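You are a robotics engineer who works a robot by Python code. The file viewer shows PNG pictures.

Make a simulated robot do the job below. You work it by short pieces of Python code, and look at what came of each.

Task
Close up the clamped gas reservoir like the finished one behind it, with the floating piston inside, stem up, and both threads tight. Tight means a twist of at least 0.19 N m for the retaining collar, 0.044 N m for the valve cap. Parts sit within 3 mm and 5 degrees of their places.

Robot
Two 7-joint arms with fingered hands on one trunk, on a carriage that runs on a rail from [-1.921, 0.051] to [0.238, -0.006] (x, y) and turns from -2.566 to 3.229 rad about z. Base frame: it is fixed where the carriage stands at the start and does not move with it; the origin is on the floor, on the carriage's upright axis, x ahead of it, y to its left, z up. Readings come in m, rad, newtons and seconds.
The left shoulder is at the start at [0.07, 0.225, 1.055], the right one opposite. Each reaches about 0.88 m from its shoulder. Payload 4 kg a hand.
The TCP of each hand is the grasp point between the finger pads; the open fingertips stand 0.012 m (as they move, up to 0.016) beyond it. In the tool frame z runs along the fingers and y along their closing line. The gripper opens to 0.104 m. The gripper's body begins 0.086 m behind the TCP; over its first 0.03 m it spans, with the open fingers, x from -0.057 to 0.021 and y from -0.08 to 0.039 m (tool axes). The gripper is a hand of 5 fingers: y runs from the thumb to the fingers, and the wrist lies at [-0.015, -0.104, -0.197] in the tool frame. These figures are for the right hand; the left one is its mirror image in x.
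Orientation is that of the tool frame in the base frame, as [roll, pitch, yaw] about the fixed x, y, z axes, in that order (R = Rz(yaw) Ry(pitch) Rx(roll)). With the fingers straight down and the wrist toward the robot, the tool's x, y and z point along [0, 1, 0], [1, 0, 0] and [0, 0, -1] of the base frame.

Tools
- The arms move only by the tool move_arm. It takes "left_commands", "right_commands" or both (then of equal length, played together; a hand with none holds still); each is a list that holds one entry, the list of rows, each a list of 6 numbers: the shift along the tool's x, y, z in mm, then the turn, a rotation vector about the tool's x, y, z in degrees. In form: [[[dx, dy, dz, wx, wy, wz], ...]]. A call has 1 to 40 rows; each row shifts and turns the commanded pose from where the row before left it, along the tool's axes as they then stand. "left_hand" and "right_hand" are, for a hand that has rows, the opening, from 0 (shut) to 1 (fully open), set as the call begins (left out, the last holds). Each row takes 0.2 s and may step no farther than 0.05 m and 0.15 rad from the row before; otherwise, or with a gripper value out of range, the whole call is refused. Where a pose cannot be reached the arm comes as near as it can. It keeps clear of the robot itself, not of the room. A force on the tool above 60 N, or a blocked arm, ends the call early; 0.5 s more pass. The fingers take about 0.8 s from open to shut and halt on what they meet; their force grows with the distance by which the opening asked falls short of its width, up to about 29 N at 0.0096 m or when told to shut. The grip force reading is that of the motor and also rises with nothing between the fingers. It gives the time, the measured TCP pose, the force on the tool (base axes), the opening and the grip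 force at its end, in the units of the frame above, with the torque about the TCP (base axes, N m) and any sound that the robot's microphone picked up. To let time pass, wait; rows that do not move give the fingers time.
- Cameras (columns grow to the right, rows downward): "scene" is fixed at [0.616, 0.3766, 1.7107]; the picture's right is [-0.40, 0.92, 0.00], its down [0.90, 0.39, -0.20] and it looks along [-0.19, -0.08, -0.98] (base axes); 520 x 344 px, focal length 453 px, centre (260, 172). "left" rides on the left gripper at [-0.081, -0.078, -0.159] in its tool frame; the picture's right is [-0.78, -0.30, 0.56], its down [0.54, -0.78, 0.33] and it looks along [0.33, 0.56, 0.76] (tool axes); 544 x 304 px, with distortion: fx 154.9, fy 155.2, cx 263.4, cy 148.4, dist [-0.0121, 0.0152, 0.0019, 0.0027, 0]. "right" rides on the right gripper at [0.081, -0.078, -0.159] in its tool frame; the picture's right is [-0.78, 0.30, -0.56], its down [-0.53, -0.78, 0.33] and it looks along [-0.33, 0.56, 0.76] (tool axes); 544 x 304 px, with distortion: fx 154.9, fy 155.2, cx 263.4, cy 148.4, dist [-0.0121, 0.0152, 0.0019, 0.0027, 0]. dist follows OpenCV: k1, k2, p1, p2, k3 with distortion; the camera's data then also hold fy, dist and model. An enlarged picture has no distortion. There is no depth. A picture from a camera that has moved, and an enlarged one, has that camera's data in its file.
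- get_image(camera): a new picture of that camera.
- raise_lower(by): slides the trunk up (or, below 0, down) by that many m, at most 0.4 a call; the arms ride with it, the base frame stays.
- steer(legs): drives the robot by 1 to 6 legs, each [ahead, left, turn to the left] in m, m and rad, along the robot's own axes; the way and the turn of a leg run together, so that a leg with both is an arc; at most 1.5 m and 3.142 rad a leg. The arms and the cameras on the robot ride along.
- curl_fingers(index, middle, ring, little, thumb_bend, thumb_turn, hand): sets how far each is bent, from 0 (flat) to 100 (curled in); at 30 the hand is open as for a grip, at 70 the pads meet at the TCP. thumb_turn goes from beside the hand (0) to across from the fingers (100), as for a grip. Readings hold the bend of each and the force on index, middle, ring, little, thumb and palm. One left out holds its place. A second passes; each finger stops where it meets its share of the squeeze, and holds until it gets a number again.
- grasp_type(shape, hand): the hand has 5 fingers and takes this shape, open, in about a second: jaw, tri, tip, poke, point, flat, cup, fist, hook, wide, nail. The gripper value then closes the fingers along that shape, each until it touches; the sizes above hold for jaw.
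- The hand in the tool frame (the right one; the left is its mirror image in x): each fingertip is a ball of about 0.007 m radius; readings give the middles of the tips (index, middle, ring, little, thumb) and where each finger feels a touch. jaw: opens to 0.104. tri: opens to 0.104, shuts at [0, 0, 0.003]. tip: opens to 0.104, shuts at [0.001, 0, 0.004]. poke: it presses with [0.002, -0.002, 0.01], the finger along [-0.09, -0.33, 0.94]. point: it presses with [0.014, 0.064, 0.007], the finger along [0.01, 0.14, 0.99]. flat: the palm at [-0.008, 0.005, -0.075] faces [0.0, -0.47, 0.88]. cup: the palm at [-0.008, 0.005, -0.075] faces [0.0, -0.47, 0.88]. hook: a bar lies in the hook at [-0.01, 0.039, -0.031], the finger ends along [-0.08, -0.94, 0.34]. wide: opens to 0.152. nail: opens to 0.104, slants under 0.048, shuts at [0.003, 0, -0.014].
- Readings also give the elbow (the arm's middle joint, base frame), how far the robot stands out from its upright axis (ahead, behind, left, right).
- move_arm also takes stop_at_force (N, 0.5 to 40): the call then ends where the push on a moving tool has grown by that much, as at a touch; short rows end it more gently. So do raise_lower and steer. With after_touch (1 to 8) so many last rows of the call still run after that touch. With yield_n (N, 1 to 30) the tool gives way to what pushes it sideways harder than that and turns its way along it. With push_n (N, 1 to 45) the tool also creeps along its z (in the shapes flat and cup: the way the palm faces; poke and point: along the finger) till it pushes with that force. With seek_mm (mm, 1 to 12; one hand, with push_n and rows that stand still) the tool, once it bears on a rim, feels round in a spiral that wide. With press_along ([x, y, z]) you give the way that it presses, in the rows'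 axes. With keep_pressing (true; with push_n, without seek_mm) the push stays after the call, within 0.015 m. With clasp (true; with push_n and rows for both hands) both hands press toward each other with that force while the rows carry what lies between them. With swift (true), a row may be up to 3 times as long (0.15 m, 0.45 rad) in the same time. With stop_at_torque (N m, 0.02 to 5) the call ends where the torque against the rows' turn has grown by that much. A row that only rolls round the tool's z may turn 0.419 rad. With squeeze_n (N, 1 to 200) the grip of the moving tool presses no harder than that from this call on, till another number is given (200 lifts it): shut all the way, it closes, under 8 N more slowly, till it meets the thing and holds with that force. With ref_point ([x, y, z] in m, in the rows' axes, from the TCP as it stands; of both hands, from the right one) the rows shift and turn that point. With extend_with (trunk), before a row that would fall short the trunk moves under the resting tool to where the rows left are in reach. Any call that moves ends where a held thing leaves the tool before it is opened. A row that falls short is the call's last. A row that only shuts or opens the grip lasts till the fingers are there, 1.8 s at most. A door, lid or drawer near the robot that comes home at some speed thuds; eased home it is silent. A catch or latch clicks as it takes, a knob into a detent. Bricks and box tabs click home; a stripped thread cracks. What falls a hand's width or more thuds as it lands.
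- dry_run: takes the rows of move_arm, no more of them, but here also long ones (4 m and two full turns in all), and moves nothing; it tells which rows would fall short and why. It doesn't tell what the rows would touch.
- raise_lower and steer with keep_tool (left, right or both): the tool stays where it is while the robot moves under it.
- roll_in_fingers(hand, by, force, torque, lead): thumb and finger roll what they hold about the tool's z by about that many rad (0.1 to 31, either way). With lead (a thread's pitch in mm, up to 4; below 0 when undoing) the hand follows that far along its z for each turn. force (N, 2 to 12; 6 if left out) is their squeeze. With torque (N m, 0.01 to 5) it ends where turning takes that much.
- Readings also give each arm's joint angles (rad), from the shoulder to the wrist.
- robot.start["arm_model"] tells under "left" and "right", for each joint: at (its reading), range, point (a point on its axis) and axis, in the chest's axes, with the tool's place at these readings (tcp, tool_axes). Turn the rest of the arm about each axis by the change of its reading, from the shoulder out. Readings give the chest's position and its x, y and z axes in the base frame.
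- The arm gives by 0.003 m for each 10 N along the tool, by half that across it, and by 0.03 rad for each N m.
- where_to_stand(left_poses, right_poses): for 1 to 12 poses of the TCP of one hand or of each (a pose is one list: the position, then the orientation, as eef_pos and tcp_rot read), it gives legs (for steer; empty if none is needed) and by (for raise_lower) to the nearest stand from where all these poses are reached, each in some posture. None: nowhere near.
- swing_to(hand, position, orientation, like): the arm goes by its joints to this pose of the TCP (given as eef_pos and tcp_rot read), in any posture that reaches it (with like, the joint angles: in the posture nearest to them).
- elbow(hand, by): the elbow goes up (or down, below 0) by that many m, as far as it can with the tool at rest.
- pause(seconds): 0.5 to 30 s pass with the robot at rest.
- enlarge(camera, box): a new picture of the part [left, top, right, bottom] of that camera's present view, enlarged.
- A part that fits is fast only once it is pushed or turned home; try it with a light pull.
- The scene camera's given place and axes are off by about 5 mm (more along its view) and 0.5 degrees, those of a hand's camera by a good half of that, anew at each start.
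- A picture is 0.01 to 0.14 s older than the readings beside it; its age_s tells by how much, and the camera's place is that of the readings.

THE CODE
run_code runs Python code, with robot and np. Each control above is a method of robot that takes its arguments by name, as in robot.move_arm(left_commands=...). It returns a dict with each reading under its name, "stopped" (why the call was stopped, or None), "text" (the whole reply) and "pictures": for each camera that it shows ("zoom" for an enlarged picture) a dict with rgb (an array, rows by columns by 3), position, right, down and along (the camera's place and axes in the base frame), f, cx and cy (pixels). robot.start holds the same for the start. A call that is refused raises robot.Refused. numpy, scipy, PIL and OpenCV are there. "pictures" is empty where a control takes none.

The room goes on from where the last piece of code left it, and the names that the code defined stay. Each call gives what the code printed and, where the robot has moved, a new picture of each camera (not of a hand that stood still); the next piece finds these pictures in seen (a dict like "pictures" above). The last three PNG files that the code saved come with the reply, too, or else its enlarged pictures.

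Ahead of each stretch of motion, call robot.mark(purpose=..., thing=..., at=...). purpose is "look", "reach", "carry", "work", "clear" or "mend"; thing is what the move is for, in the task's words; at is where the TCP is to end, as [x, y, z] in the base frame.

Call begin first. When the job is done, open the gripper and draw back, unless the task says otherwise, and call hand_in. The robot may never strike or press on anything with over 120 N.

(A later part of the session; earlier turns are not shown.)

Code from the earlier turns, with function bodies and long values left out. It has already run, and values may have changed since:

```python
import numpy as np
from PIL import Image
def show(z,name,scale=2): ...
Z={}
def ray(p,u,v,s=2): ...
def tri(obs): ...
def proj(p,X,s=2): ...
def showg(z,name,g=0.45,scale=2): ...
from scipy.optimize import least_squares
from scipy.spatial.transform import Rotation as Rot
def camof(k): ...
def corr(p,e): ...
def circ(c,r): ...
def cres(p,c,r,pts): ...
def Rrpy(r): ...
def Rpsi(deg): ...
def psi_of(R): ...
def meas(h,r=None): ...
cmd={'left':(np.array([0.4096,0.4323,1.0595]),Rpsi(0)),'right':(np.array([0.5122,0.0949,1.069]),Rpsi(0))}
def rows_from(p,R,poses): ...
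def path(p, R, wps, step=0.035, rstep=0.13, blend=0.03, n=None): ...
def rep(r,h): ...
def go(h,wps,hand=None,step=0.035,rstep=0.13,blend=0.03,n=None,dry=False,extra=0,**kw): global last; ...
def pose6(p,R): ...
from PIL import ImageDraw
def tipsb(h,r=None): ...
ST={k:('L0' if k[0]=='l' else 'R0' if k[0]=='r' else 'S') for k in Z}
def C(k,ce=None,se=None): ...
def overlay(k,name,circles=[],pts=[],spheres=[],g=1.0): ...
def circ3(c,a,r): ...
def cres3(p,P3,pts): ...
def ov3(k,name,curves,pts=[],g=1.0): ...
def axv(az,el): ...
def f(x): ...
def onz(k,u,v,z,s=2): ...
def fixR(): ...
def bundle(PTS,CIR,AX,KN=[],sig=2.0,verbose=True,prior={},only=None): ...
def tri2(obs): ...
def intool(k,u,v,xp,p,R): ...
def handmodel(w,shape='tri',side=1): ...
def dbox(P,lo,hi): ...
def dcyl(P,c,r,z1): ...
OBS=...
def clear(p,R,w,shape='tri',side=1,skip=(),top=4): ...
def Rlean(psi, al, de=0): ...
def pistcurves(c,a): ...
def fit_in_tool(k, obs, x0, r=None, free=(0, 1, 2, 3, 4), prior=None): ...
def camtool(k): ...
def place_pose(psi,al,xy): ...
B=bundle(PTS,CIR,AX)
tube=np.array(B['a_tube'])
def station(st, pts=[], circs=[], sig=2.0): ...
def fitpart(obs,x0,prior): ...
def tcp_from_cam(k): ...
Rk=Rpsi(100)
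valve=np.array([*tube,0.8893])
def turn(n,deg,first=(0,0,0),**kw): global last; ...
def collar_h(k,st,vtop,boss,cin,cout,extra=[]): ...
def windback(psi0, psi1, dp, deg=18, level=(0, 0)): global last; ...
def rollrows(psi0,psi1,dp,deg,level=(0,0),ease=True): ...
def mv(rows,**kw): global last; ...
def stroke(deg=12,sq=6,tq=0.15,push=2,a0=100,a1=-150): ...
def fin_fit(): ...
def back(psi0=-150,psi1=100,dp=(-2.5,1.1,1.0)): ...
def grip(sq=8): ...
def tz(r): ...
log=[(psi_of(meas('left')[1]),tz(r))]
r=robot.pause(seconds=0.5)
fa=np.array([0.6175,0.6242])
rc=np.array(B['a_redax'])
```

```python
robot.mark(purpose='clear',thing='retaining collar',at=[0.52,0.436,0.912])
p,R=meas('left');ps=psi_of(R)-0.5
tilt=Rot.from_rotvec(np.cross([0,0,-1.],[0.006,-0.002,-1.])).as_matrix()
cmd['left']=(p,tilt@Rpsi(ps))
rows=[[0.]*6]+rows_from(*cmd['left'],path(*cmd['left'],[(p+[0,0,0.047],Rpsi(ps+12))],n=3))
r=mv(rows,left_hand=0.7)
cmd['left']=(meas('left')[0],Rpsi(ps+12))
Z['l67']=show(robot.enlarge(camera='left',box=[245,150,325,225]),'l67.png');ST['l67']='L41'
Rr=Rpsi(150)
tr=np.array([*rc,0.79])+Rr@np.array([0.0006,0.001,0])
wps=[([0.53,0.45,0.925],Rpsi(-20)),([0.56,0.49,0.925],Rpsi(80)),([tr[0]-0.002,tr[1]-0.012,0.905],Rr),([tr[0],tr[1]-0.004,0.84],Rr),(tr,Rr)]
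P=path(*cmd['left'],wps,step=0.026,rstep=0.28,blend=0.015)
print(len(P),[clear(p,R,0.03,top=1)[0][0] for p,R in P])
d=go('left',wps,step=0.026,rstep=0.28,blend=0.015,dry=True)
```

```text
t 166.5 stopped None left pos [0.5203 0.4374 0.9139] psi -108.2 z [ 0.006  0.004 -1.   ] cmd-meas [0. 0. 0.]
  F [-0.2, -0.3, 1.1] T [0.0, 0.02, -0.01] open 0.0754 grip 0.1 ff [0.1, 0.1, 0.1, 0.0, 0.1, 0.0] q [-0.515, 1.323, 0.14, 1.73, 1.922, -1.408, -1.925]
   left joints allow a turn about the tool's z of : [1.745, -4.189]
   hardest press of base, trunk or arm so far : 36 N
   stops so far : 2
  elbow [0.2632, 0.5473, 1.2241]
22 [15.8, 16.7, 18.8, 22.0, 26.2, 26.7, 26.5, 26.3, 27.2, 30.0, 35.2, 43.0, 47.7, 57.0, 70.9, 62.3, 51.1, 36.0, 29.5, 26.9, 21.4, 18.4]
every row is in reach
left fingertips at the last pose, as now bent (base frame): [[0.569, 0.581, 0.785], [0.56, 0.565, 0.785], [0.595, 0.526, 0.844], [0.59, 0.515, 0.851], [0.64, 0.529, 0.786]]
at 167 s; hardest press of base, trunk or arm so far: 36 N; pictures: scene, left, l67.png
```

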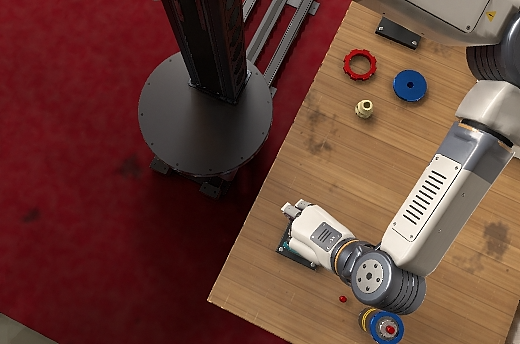

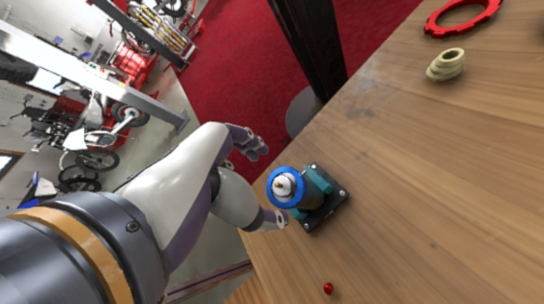

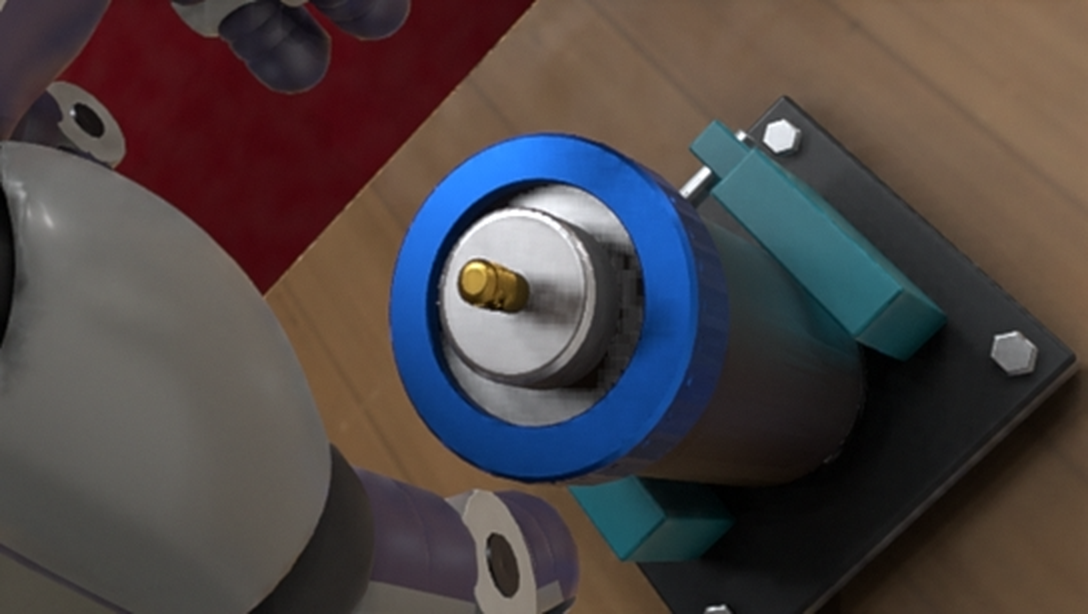

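```python
robot.mark(purpose='reach',thing='valve cap',at=[float(rc[0]),float(rc[1]),0.752])
r=go('left',wps,hand=0.27,step=0.024,rstep=0.26,blend=0.015,extra=1);print(r['left_elbow'],r['left_fingertips'])
Z['l68']=show(robot.enlarge(camera='left',box=[235,150,315,205]),'l68.png');ST['l68']='L42'
overlay('l68','o1.png',circles=[([*rc,0.7523],0.0044),([*rc,0.7380],0.0061)])
p,R=tcp_from_cam('l68');print(p.round(4),'cap in tool',(R.T@(np.array([*rc,0.7523])-p)).round(4))
Z['s68']=show(robot.enlarge(camera='scene',box=[280,240,430,344]),'s68.png');ST['s68']='S'
```

```text
Traceback (most recent call last):
  File "code82", line 2, in <module>
    r=go('left',wps,hand=0.27,step=0.024,rstep=0.26,blend=0.015,extra=1);print(r['left_elbow'],r['left_fingertips'])
  File "code8", line 46, in go
    r=robot.move_arm(**a,**kw);last=r
Refused: row 2 steps farther than a row can; nothing moved
at 167 s; hardest press of base, trunk or arm so far: 36 N; pictures: scene
```

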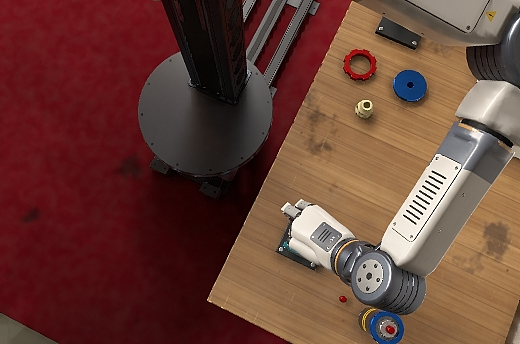

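```python
p0,R0=cmd['left'];a0=psi_of(R0)
rows=rollrows(a0,30,(0,0,6),17,ease=False);rows[0]=[v*0.5 for v in rows[0]];rows=[rows[0]]+rows
p1=p0+[0,0,0.006]
wps=[([0.555,0.485,0.925],Rpsi(95)),([tr[0]-0.002,tr[1]-0.012,0.905],Rr),([tr[0],tr[1]-0.004,0.84],Rr),(tr,Rr)]
P=path(p1,Rpsi(30),wps,step=0.024,rstep=0.143,blend=0.015)
print([clear(p,R,0.03,top=1)[0][0] for p,R in P])
rows+=rows_from(p1,Rpsi(30),P)+[[0.]*6];print(len(rows))
r=mv(rows,left_hand=0.27);cmd['left']=(tr,Rr);print(r['left_fingertips'])
Z['l68']=show(robot.enlarge(camera='left',box=[235,150,315,205]),'l68.png');ST['l68']='L42'
overlay('l68','o1.png',circles=[([*rc,0.7523],0.0044),([*rc,0.7380],0.0061)])
p,R=tcp_from_cam('l68');print(p.round(4),'cap in tool',(R.T@(np.array([*rc,0.7523])-p)).round(4))
Z['s68']=show(robot.enlarge(camera='scene',box=[280,240,430,344]),'s68.png');ST['s68']='S'
```

```text
[18.9, 17.4, 17.7, 18.5, 21.3, 26.2, 32.5, 40.0, 45.0, 49.2, 56.0, 64.8, 72.8, 65.0, 57.3, 45.2, 33.4, 28.7, 26.3, 21.2, 18.4]
32
t 173.3 stopped None left pos [0.6025 0.5519 0.7893] psi 149.5 z [ 0.004 -0.001 -1.   ] cmd-meas [0. 0. 0.]
  F [0.2, 0.5, -0.7] T [-0.01, 0.01, 0.0] open 0.0288 grip 0.1 ff [0.1, 0.0, 0.1, 0.0, 0.1, 0.0] q [0.443, 0.117, 0.766, 1.169, -0.843, -1.745, 1.808]
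   left joints allow a turn about the tool's z of : [5.236, -1.396]
   hardest press of base, trunk or arm so far : 36 N
   stops so far : 2
  elbow [0.4442, 0.2734, 1.0069]
[[-0.008, 0.0202, 0.0038], [0.009, 0.0219, 0.0037], [0.0246, -0.0067, -0.0553], [0.0364, -0.0096, -0.0618], [0.0006, -0.0221, 0.003]]
[0.6019 0.5516 0.7896] cap in tool [-0.0016  0.0016  0.0373]
at 173 s; hardest press of base, trunk or arm so far: 36 N; pictures: scene, left, l68.png, o1.png, s68.png
```

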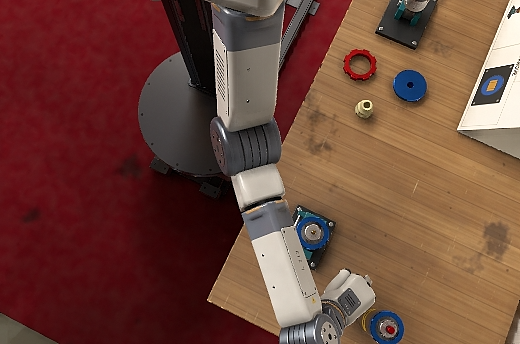

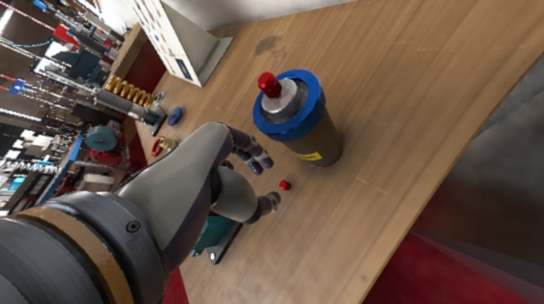

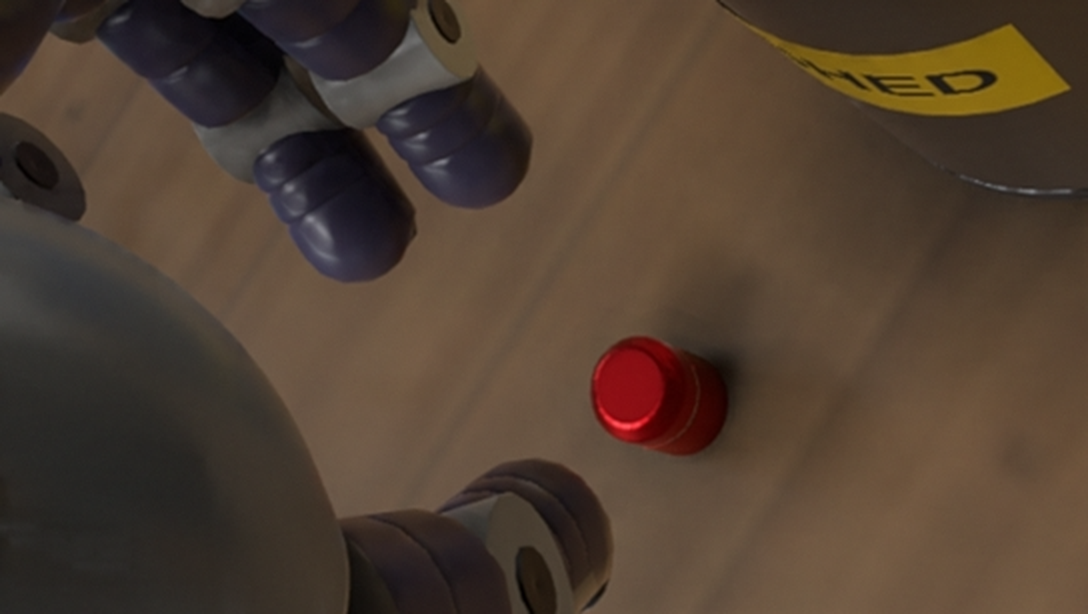

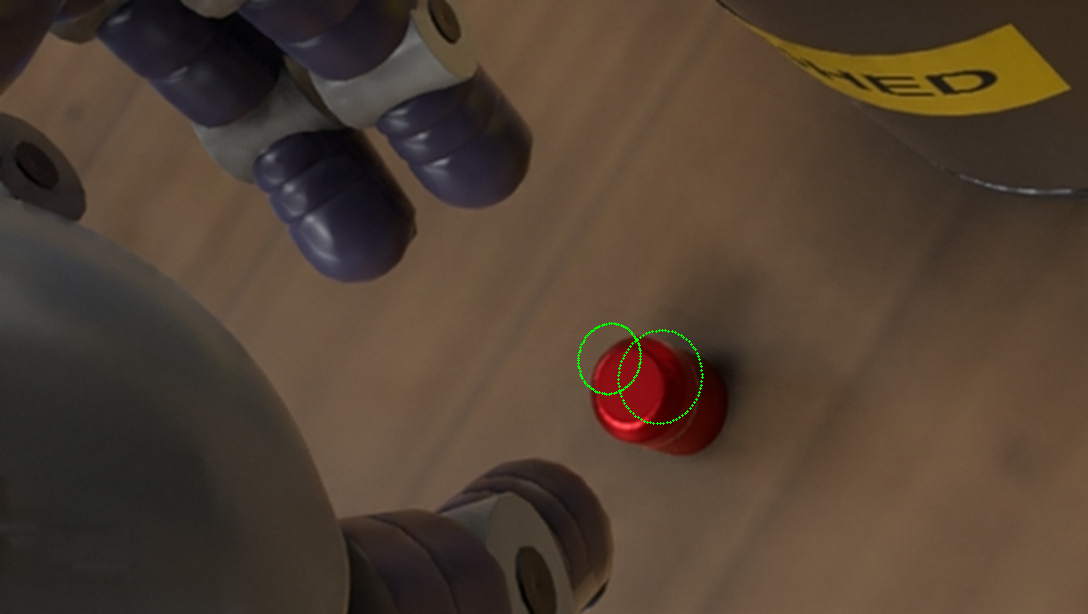

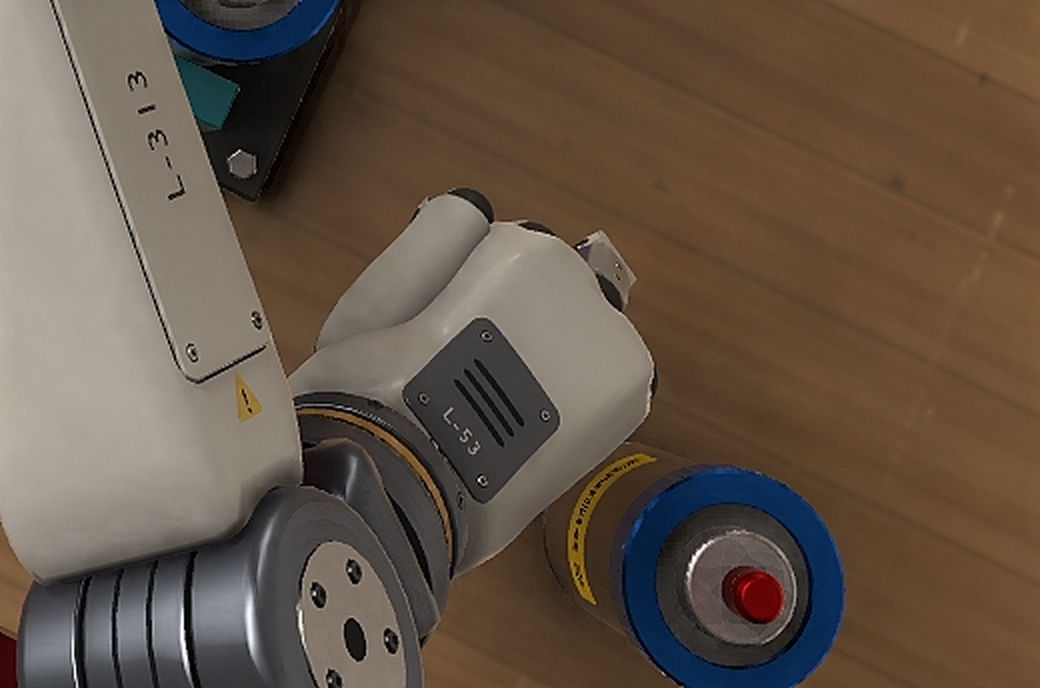

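```python
def tool_pt(k,u,v,zt):
    o,d=ray(camtool(k),u,v);return o+d*(zt-o[2])/d[2]
print('stem when gripped',tool_pt('l34',429,331,-0.0035).round(4),'collar',tool_pt('l49',470,293,-0.001).round(4),'valve in cap grip',tool_pt('l42',383,294,-0.0115).round(4))
c_now=tool_pt('l68',631,386,0.0372);print('red cap',c_now.round(4))
ref=np.array([-0.0004,-0.0020])
dxy=c_now[:2]-ref;print(dxy)
p0,R0=cmd['left'];q=p0+R0@np.array([*dxy,0])
print(clear(q-[0,0,0.038],R0,0.028,skip=('red','table'),top=2))
r=go('left',[(q+[0,0,-0.012],R0),(q+[0,0,-0.024],R0)],n=3,blend=0.003)
r=go('left',[(q+[0,0,-0.040],R0)],n=6,stop_at_force=1.5);print(r['left_fingertips'])
Z['l69']=show(robot.enlarge(camera='left',box=[235,150,315,205]),'l69.png');ST['l69']='L43'
```

```text
stem when gripped [-0.0002 -0.0025 -0.0035] collar [-0.0034 -0.0046 -0.001 ] valve in cap grip [-0.001  -0.0032 -0.0115]
red cap [-0.0033 -0.0034  0.0372]
[-0.00289619 -0.00142051]
[(14.2, 'fin', 'palm'), (51.1, 'plate', 'curled')]
t 174.3 stopped None left pos [0.6066 0.5522 0.7649] psi 149.6 z [ 0.004 -0.001 -1.   ] cmd-meas [-3.5  3.3  1.1]
  F [0.6, -0.1, 0.0] T [0.0, -0.01, -0.03] open 0.0288 grip 0.1 ff [0.0, 0.0, 0.0, 0.0, 0.0, 0.1] q [0.457, 0.133, 0.771, 1.061, -0.836, -1.681, 1.868]
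   left joints allow a turn about the tool's z of : [4.887, -1.222]
   hardest press of base, trunk or arm so far : 36 N
   stops so far : 2
t 176.1 stopped stopped in row 6 (left hand): the force on the tool changed by as much as was asked; the commanded pose now lies on the row's line, as far along as the tool got left pos [0.6052 0.5523 0.7521] psi 149.6 z [ 0.004 -0.001 -1.   ] cmd-meas [-2.1  3.2 -2.1]
  F [0.1, -0.1, 0.2] T [0.03, 0.0, -0.02] open 0.029 grip 0.1 ff [0.2, 0.0, 0.0, 0.0, 0.0, 0.0] q [0.459, 0.141, 0.777, 1.016, -0.833, -1.649, 1.895]
   left joints allow a turn about the tool's z of : [4.363, -1.047]
   hardest press of base, trunk or arm so far : 36 N
   stops so far : 2
   stopped in row 6 (left hand) : the force on the tool changed by as much as was asked; the commanded pose now lies on the row's line, as far along as the tool got
[[-0.008, 0.0202, 0.0038], [0.009, 0.0219, 0.0037], [0.0246, -0.0067, -0.0553], [0.0364, -0.0096, -0.0618], [0.0006, -0.0221, 0.003]]
at 176 s; hardest press of base, trunk or arm so far: 36 N; pictures: scene, left, l69.png
```

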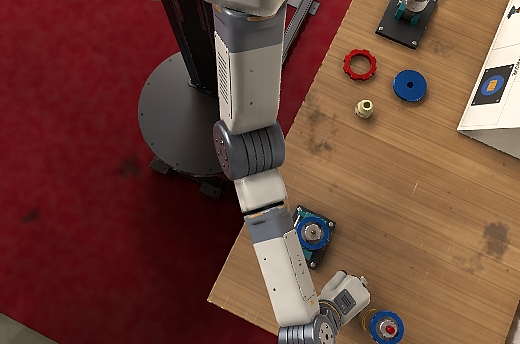

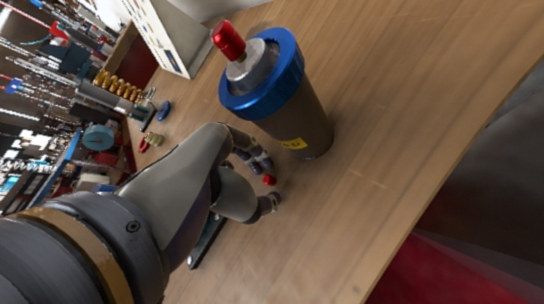

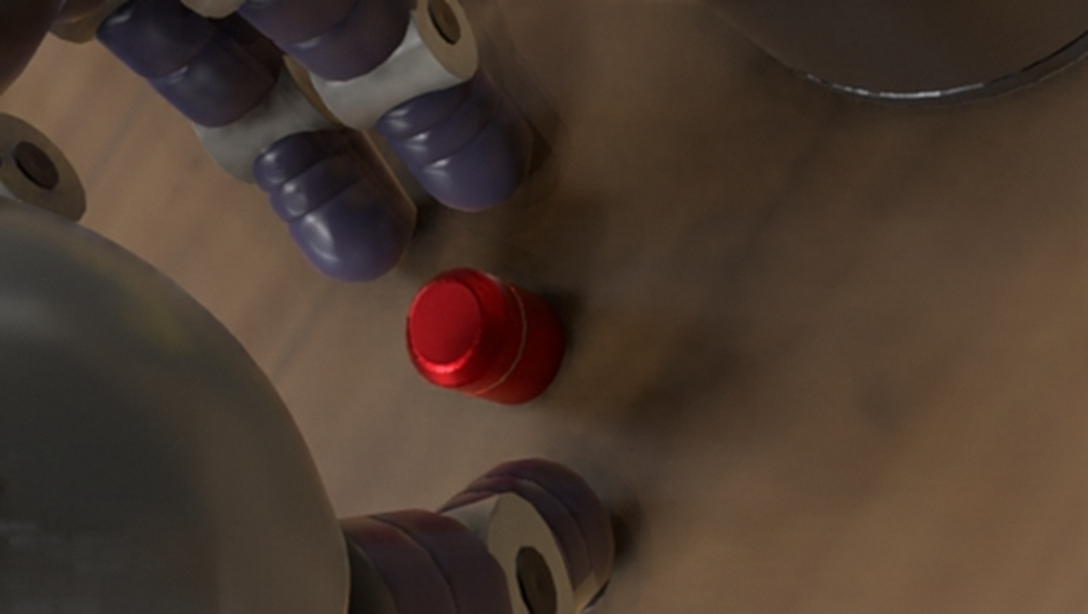

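```python
print(tool_pt('l69',446,321,-0.002).round(4))
r=mv([[-1.7,-0.8,-0.7,0,0,0]])
r=mv([[0]*6]*2,left_hand=0.0,squeeze_n=5);print(r['left_fingertips'])
Z['l70']=show(robot.enlarge(camera='left',box=[235,150,315,205]),'l70.png');ST['l70']='L44'
```

```text
[-0.0018 -0.0018 -0.002 ]
t 176.7 stopped None left pos [0.6061 0.5533 0.7522] psi 149.5 z [ 0.004 -0.001 -1.   ] cmd-meas [0. 0. 0.]
  F [-0.7, 1.0, -0.4] T [-0.03, -0.01, 0.01] open 0.029 grip 0.0 ff [0.0, 0.1, 0.0, 0.1, 0.0, 0.0] q [0.464, 0.145, 0.775, 1.007, -0.833, -1.649, 1.895]
   left joints allow a turn about the tool's z of : [4.363, -1.047]
   hardest press of base, trunk or arm so far : 36 N
   stops so far : 2
  elbow [0.4522, 0.281, 1.0122]
t 178.5 stopped None left pos [0.606  0.5533 0.7523] psi 149.5 z [ 0.004 -0.001 -1.   ] cmd-meas [0. 0. 0.]
  F [-0.3, -0.8, -0.9] T [0.0, -0.03, 0.02] open 0.0057 grip 3.9 ff [1.5, 2.5, 0.0, 0.1, 3.6, 0.0] q [0.464, 0.145, 0.775, 1.007, -0.833, -1.649, 1.895]
   left_mean force : [-0.2, 0.06, 0.23]
   left_touch : [[-0.0051, 0.0035, 0.0038], [0.005, 0.0057, 0.0042], None, None, [0.0002, -0.0066, 0.0039]]
   right_mean force : [-0.06, -0.06, 0.07]
   left joints allow a turn about the tool's z of : [4.363, -1.047]
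   hardest press of base, trunk or arm so far : 36 N
   stops so far : 2
  elbow [0.4522, 0.281, 1.0122]
[[-0.0084, 0.0058, 0.0041], [0.0093, 0.0102, 0.004], [0.0251, -0.0076, -0.0608], [0.0373, -0.007, -0.0665], [0.0006, -0.0121, 0.0026]]
at 179 s; hardest press of base, trunk or arm so far: 36 N; pictures: scene, left, l70.png
```

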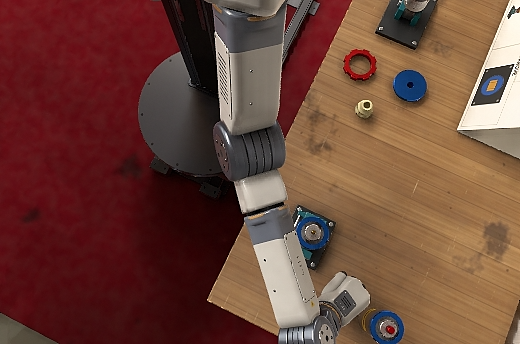

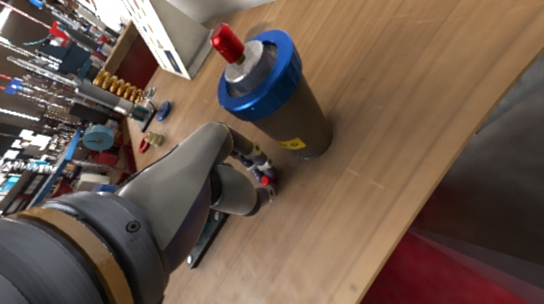

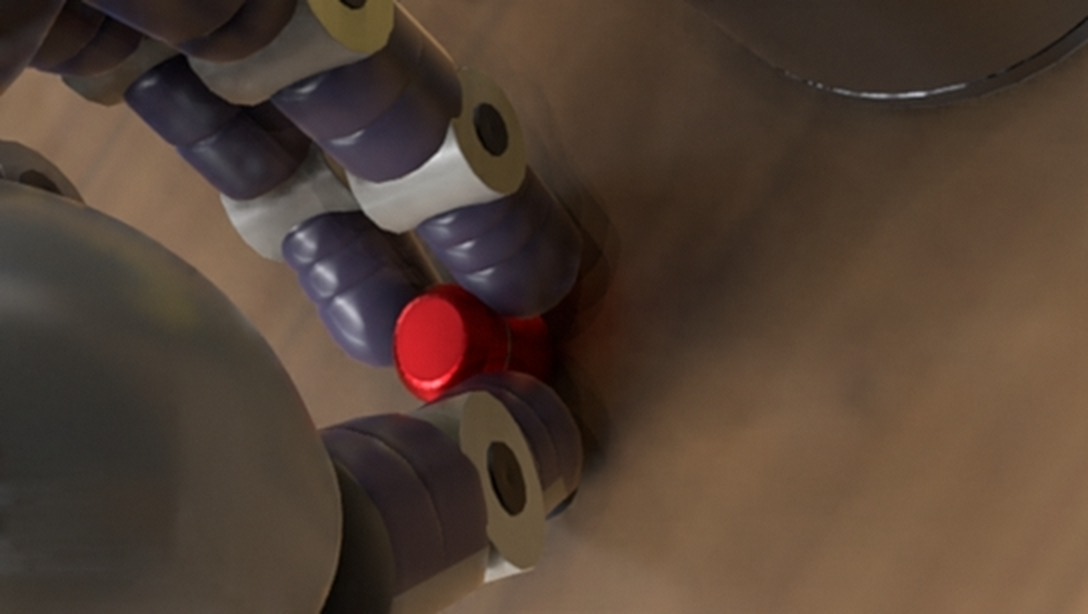

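```python
robot.mark(purpose='carry',thing='valve cap',at=[float(tube[0]),float(tube[1]),0.90])
r=mv([[0,0,-5,0,0,0]]*2+[[0]*6]*3);print(r['left_fingertips'])
Z['l71']=show(robot.enlarge(camera='left',box=[235,150,315,205]),'l71.png');ST['l71']='L45'
```

```text
t 179.8 stopped None left pos [0.6062 0.5552 0.7622] psi 149.5 z [ 0.004 -0.001 -1.   ] cmd-meas [0. 0. 0.]
  F [0.1, 0.0, -0.8] T [0.03, 0.03, 0.02] open 0.0045 grip 5.1 ff [2.2, 3.1, 0.0, 0.0, 4.3, 0.0] q [0.463, 0.14, 0.773, 1.042, -0.834, -1.672, 1.874]
   left_mean force : [-0.06, -0.2, 0.11]
   left_touch : [[-0.0047, 0.0045, 0.0035], [0.0058, 0.0064, 0.004], None, None, [0.0008, -0.0065, 0.003]]
   right_mean force : [0.13, -0.14, 0.06]
   left joints allow a turn about the tool's z of : [4.538, -1.222]
   hardest press of base, trunk or arm so far : 36 N
   stops so far : 2
  elbow [0.4472, 0.2795, 1.0094]
[[-0.0087, 0.0074, 0.0042], [0.0093, 0.0102, 0.004], [0.0245, -0.0049, -0.0626], [0.0377, -0.0057, -0.0687], [0.0006, -0.0121, 0.0026]]
at 180 s; hardest press of base, trunk or arm so far: 36 N; pictures: scene, left, l71.png
```

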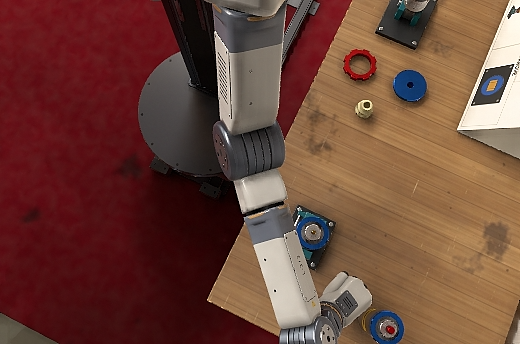

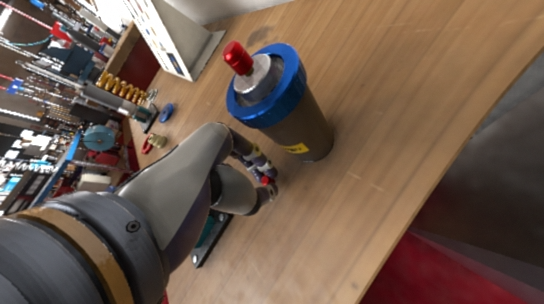

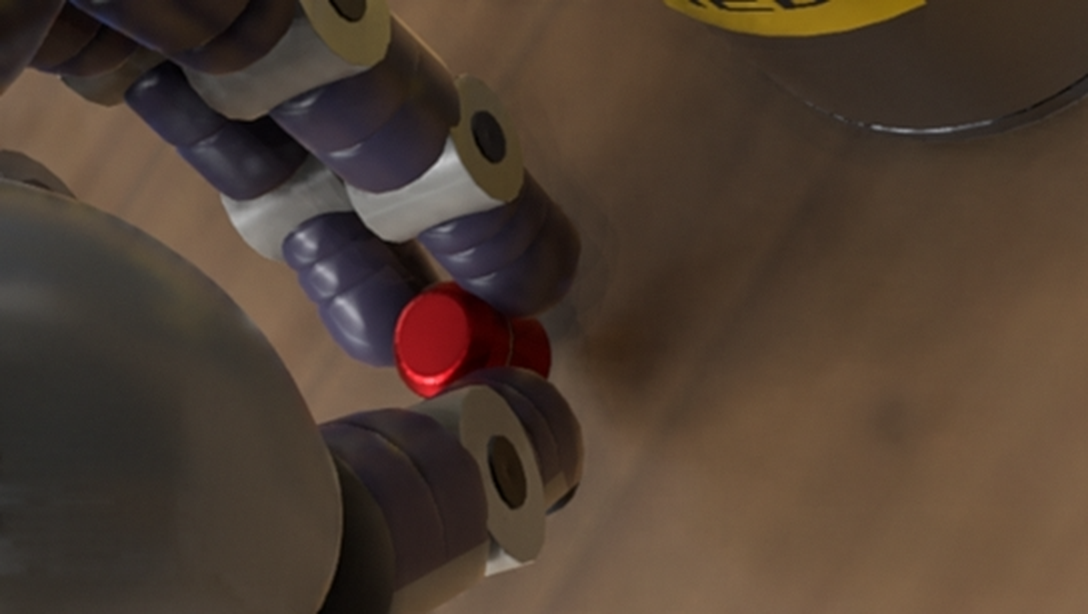

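```python
p0=meas('left')[0]-[0,0.0012,0];R0=Rr;cmd['left']=(p0,R0)
tv=np.array([tube[0]-0.0005,tube[1]+0.0015,0.9075])
wps=[(p0+[-0.004,-0.010,0.06],Rr),([0.575,0.51,0.915],Rpsi(135)),([tv[0],tv[1],0.925],Rpsi(103)),(tv,Rk)]
P=path(p0,R0,wps,step=0.022,rstep=0.12,blend=0.015)
print([clear(p,R,0.008,top=1,skip=('red',))[0][0] for p,R in P])
r=go('left',wps,step=0.022,rstep=0.12,blend=0.015,extra=1);print(r['left_elbow'],r['left_fingertips'])
Z['l72']=show(robot.enlarge(camera='left',box=[235,150,315,205]),'l72.png');ST['l72']='L46'
Z['l73']=show(robot.enlarge(camera='left',box=[235,145,345,225]),'l73.png');ST['l73']='L46'
```

```text
[16.1, 21.9, 28.9, 36.9, 46.9, 57.6, 57.9, 55.3, 46.5, 39.0, 28.4, 20.6, 13.9, 4.9]
t 183.2 stopped None left pos [0.5152 0.4387 0.9057] psi 99.9 z [ 0.005  0.005 -1.   ] cmd-meas [ 1.6 -1.   1.8]
  F [0.2, 0.0, 0.1] T [-0.01, -0.03, 0.0] open 0.0045 grip 5.0 ff [2.2, 3.0, 0.0, 0.1, 4.2, 0.1] q [-0.173, 0.0, 0.41, 2.236, -0.586, -1.857, 1.114]
   left_touch : [[-0.0052, 0.0039, 0.004], [0.0042, 0.0062, 0.0039], None, None, [0.0002, -0.006, 0.0029]]
   left joints allow a turn about the tool's z of : [5.411, -0.524]
   hardest press of base, trunk or arm so far : 36 N
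   stops so far : 2
[0.2464, 0.2289, 0.9626] [[-0.0087, 0.0074, 0.0042], [0.0093, 0.0102, 0.004], [0.0246, -0.0055, -0.064], [0.0377, -0.0057, -0.0687], [0.0006, -0.0121, 0.0026]]
at 183 s; hardest press of base, trunk or arm so far: 36 N; pictures: scene, left, l72.png, l73.png
```

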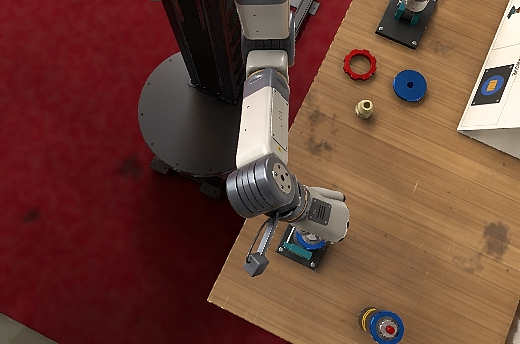

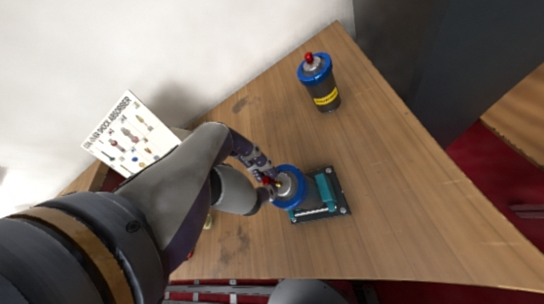

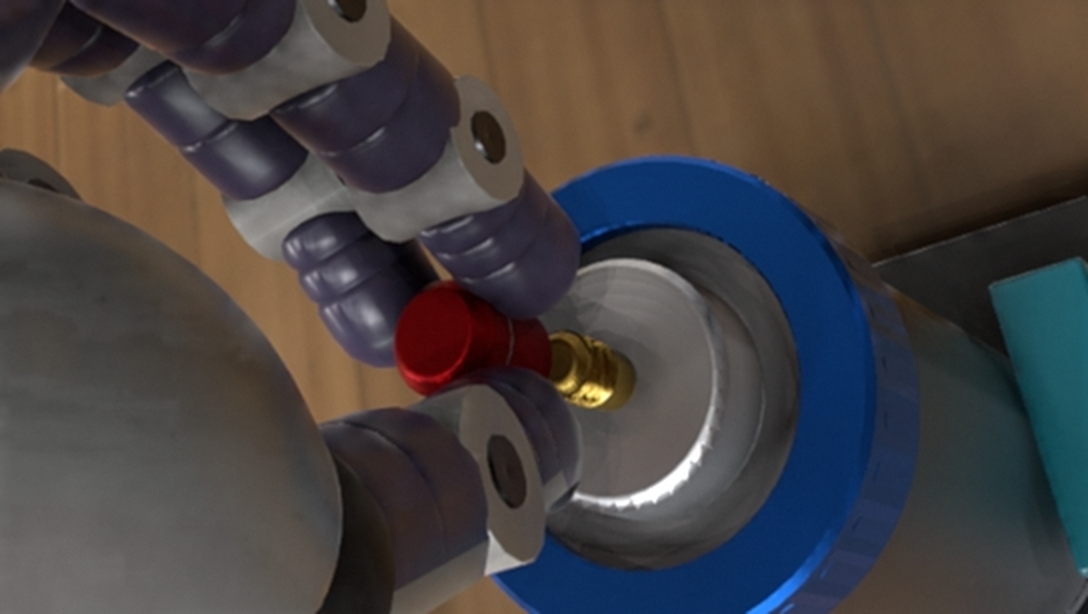

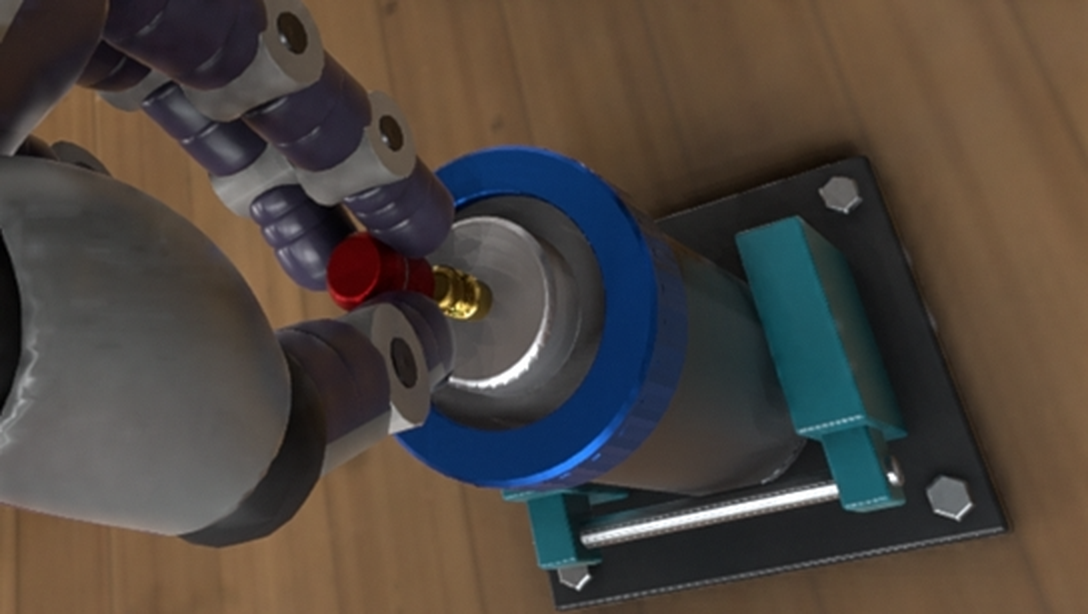

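```python
def fit_tool(k,circs,pts,x0,down):
    cam=camtool(k);a=np.array(down,float);a/=np.linalg.norm(a)
    def f(x):
        res=[]
        for h,rr,P in circs: res+=list(cres3(cam,circ3(x[:3]+a*h,a,rr),P)/2)
        for h,uv in pts: res+=list((proj(cam,x[:3]+a*h)-uv)/2)
        return np.array(res)
    s=least_squares(f,x0,x_scale=.001,loss='soft_l1',f_scale=2)
    sd=np.sqrt(np.diag(np.linalg.pinv(s.jac.T@s.jac)));print(k,'valve top',(s.x*1000).round(1),'sd',(sd*1000).round(1),'rms',np.sqrt((s.fun**2).mean()).round(2));return s.x
v40=fit_tool('l40',[(0.0126,0.0141,[(445,206),(495,232),(515,295),(500,350),(420,408),(352,335)]),(0.0241,0.0263,[(500,146),(570,168),(620,228),(637,305),(628,375),(597,440),(329,335),(340,410),(375,470)])],[(0,(379,287))],[0,0,-0.011],[0,0,1])
print('flange plane',v40[2]+0.0241)
dn=meas('left')[1].T@np.array([0,0,-1.])
v72=fit_tool('l72',[(0.0126,0.0141,[(620,261),(685,286),(714,350),(707,425),(663,484),(600,496)]),(0.0198,0.0211,[(660,226),(745,252),(793,330),(797,410),(760,510),(690,562),(620,570)]),(0.0198,0.029,[(680,157),(780,193),(850,285),(868,390),(845,500),(785,595),(570,185)]),(0,0.0029,[(575,360),(568,343),(560,385)])],[],[0,0,0.017],dn)
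zb=v40[2]+0.0241+0.0007
ctop=tool_pt('l72',434,335,zb-0.0145);print('cap top',(ctop*1000).round(1),'bottom z',zb)
cam=camtool('l72')
def ovt(k,name,curves,pts=[]):
    p=camtool(k);im=Image.fromarray(Z[k]['rgb']);im=im.resize((im.width*2,im.height*2),Image.LANCZOS);d=ImageDraw.Draw(im)
    for P3 in curves:
        for q in proj(p,P3)[::5]: d.ellipse([q[0]-1,q[1]-1,q[0]+1,q[1]+1],fill=(0,255,0))
    for X in pts:
        u,v=proj(p,X);d.line([u-6,v,u+6,v],fill=(255,0,255));d.line([u,v-6,u,v+6],fill=(255,0,255))
    im.save(name)
ovt('l72','o1.png',[circ(ctop,0.0044),circ(ctop+[0,0,0.0145],0.0061),circ(v72,0.0029),circ(v72+dn*0.0126,0.0033),circ(v72+dn*0.0126,0.0141),circ(v72+dn*0.0198,0.0211)])
print('valve - cap',((v72-ctop-[0,0,0.0145])*1000).round(1))
```

```text
l40 valve top [  0.   -1.3 -10.2] sd [0.3 0.3 0.7] rms 0.81
flange plane 0.013919954990706354
l72 valve top [-5.8 -5.8 12.5] sd [0.3 0.3 0.9] rms 1.67
cap top [ 1.3 -1.5  0.1] bottom z 0.014619954990706353
valve - cap [-7.  -4.3 -2.1]
at 183 s; hardest press of base, trunk or arm so far: 36 N; pictures: o1.png
```

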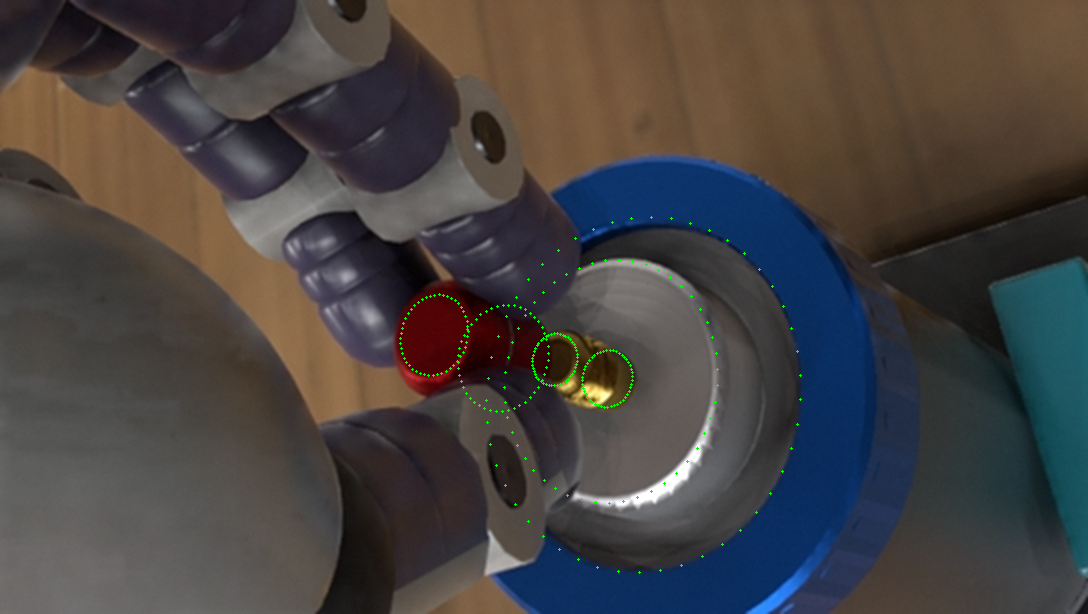

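```python
Z['s72']=show(robot.enlarge(camera='scene',box=[275,200,355,260]),'s72.png');ST['s72']='S'
Z['s73']=show(robot.enlarge(camera='scene',box=[280,185,360,245]),'s73.png');ST['s73']='S'
station('L46',[('l73',B['p_b2'],949,497),('l73',B['p_b4'],840,194),('l72',valve,555,360)],
   [('l72',[*tube,0.8767],0.0141,[(620,261),(685,286),(714,350),(707,425),(663,484),(600,496)]),('l72',[*tube,0.8695],0.0211,[(660,220),(745,250),(793,330),(797,410),(760,510),(690,562),(620,570)])])
def tcp_true(k):
    c=C(k);ct=camtool(k)
    Rc=np.stack([c['right'],c['down'],c['along']],1);Rt_=np.stack([ct['right'],ct['down'],ct['along']],1)
    R=Rc@Rt_.T;return c['position']-R@ct['position'],R
for k in ('l51','l55','l56','l72','l36','l44','l46'):
    p,R=tcp_true(k);print(k,((p-[*tube,0])*1000).round(1),R[:,2].round(4))
p,R=tcp_true('l72');print('valve in tool',(R.T@(valve-p)*1000).round(1))
```

```text
L46 err [-2.7 -0.6  2.3  0.1 -0.7  0.5] rms 1.14
l51 [ -3.6   2.2 887.5] [ 1.e-04  1.e-03 -1.e+00]
l55 [ -3.1   2.7 875.9] [-2.0e-04  1.9e-03 -1.0e+00]
l56 [ -4.9   2.9 872.7] [ 0.0035  0.0026 -1.    ]
l72 [ -5.7   3.7 904.5] [ 0.0038  0.005  -1.    ]
l36 [ 4.000e-01 -3.000e-01  9.103e+02] [-0.0012 -0.0052 -1.    ]
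l44 [2.200e+00 3.000e-01 8.971e+02] [-2.0e-04  2.6e-03 -1.0e+00]
l46 [  1.8   1.1 879.6] [ 0.0037  0.0022 -1.    ]
valve in tool [-4.9 -4.7 15.2]
at 183 s; hardest press of base, trunk or arm so far: 36 N; pictures: s72.png, s73.png
```

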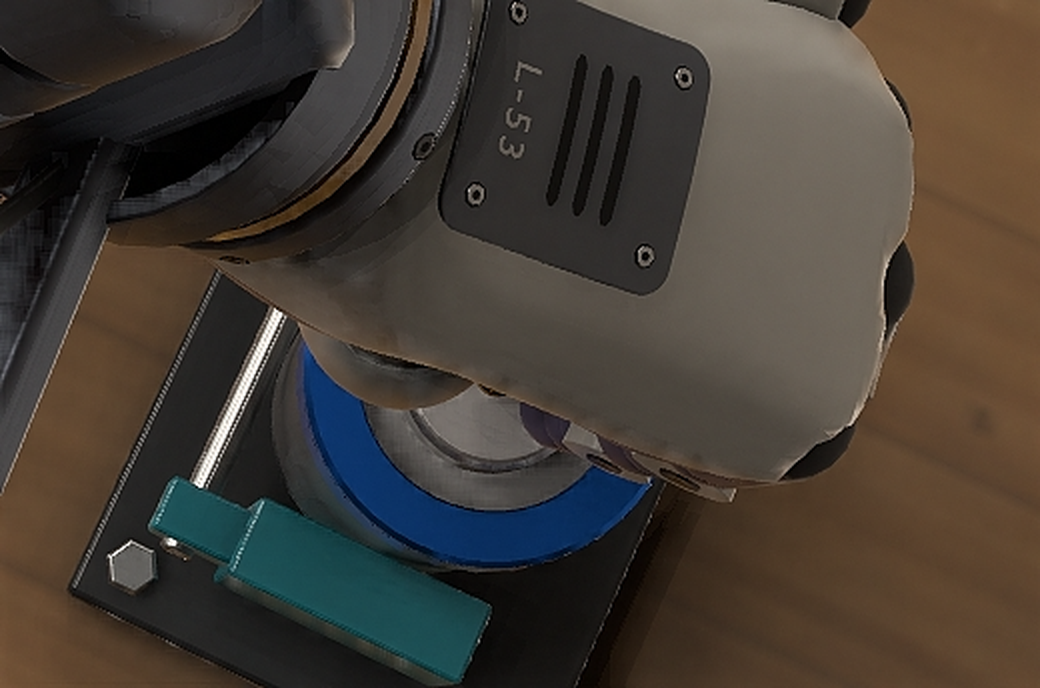

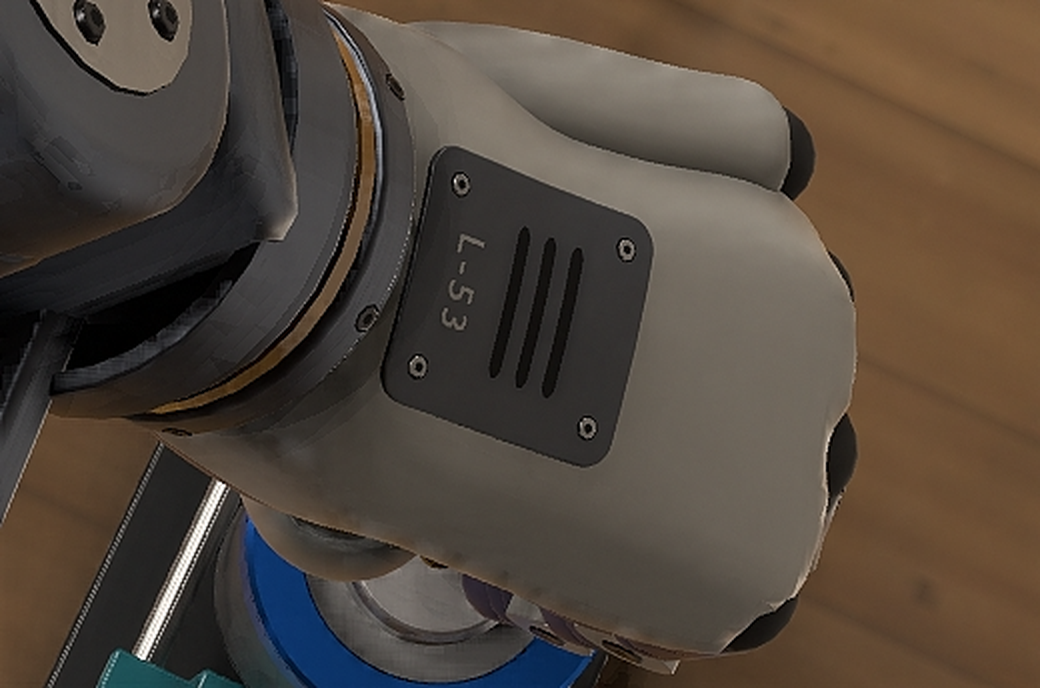

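```python
A=[(489,36),(650,99),(447,215),(612,273)];Bq=[(518,12),(684,77),(475,194),(645,256)]
zs=[0.135,0.122,0.135,0.122]
for dz in (0.017,0.019):
    d=np.mean([onz('s72',*b,0.8875+z+dz)-onz('s50',*a,0.8875+z) for a,b,z in zip(A,Bq,zs)],0);print(dz,(d*1000).round(2))
sc=np.linalg.norm(np.diff(np.array(Bq)[[0,3,1,2]],axis=0)[[0,2]],axis=1)/np.linalg.norm(np.diff(np.array(A)[[0,3,1,2]],axis=0)[[0,2]],axis=1);print(sc,(1-1/sc)*0.70)
```

```text
0.017 [-1.48  1.5  17.  ]
0.019 [-1.15  1.36 19.  ]
[1.03016987 1.02444288] [0.02050042 0.01670178]
at 183 s; hardest press of base, trunk or arm so far: 36 N; pictures: none, as the robot has not moved
```

```python
r=mv([[-1.8,-0.75,0.3,0,0,0],[-1.8,-0.75,0.3,0,0,0],[0]*6],left_hand=0.0,squeeze_n=7)
Z['l74']=show(robot.enlarge(camera='left',box=[235,150,315,205]),'l74.png');ST['l74']='L47'
r=mv([[0,0,1.2,0,0,0]]*10,stop_at_force=2)
Z['l75']=show(robot.enlarge(camera='left',box=[235,150,315,205]),'l75.png');ST['l75']='L48'
```

```text
t 184.0 stopped None left pos [0.5187 0.4369 0.9076] psi 99.9 z [ 0.005  0.005 -1.   ] cmd-meas [0. 0. 0.]
  F [0.2, 0.5, 0.4] T [-0.02, 0.0, 0.0] open 0.0038 grip 7.3 ff [2.8, 4.4, 0.0, 0.0, 6.0, 0.0] q [-0.159, 0.002, 0.401, 2.231, -0.595, -1.864, 1.114]
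   left_touch : [[-0.0051, 0.0039, 0.0037], [0.0057, 0.006, 0.0031], None, None, [0.0003, -0.0059, 0.0032]]
   left joints allow a turn about the tool's z of : [5.411, -0.524]
   hardest press of base, trunk or arm so far : 36 N
   stops so far : 2
  elbow [0.2538, 0.226, 0.9637]
t 185.6 stopped stopped in row 6 (left hand): the force on the tool changed by as much as was asked; the commanded pose now lies on the row's line, as far along as the tool got left pos [0.5195 0.4378 0.9021] psi 99.9 z [ 0.006  0.003 -1.   ] cmd-meas [0. 0. 0.]
  F [0.6, 0.6, 0.7] T [-0.01, 0.03, 0.01] open 0.0036 grip 6.9 ff [2.9, 5.6, 0.0, 0.0, 6.5, 0.1] q [-0.164, -0.002, 0.407, 2.224, -0.592, -1.852, 1.117]
   left_touch : [[-0.0052, 0.0039, 0.0044], [0.0059, 0.006, 0.0039], None, None, [-0.0001, -0.0049, 0.0032]]
   left joints allow a turn about the tool's z of : [5.236, -0.524]
   hardest press of base, trunk or arm so far : 36 N
   stops so far : 2
   stopped in row 6 (left hand) : the force on the tool changed by as much as was asked; the commanded pose now lies on the row's line, as far along as the tool got
  elbow [0.2489, 0.2266, 0.9634]
at 186 s; hardest press of base, trunk or arm so far: 36 N; pictures: scene, left, l74.png, l75.png
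```

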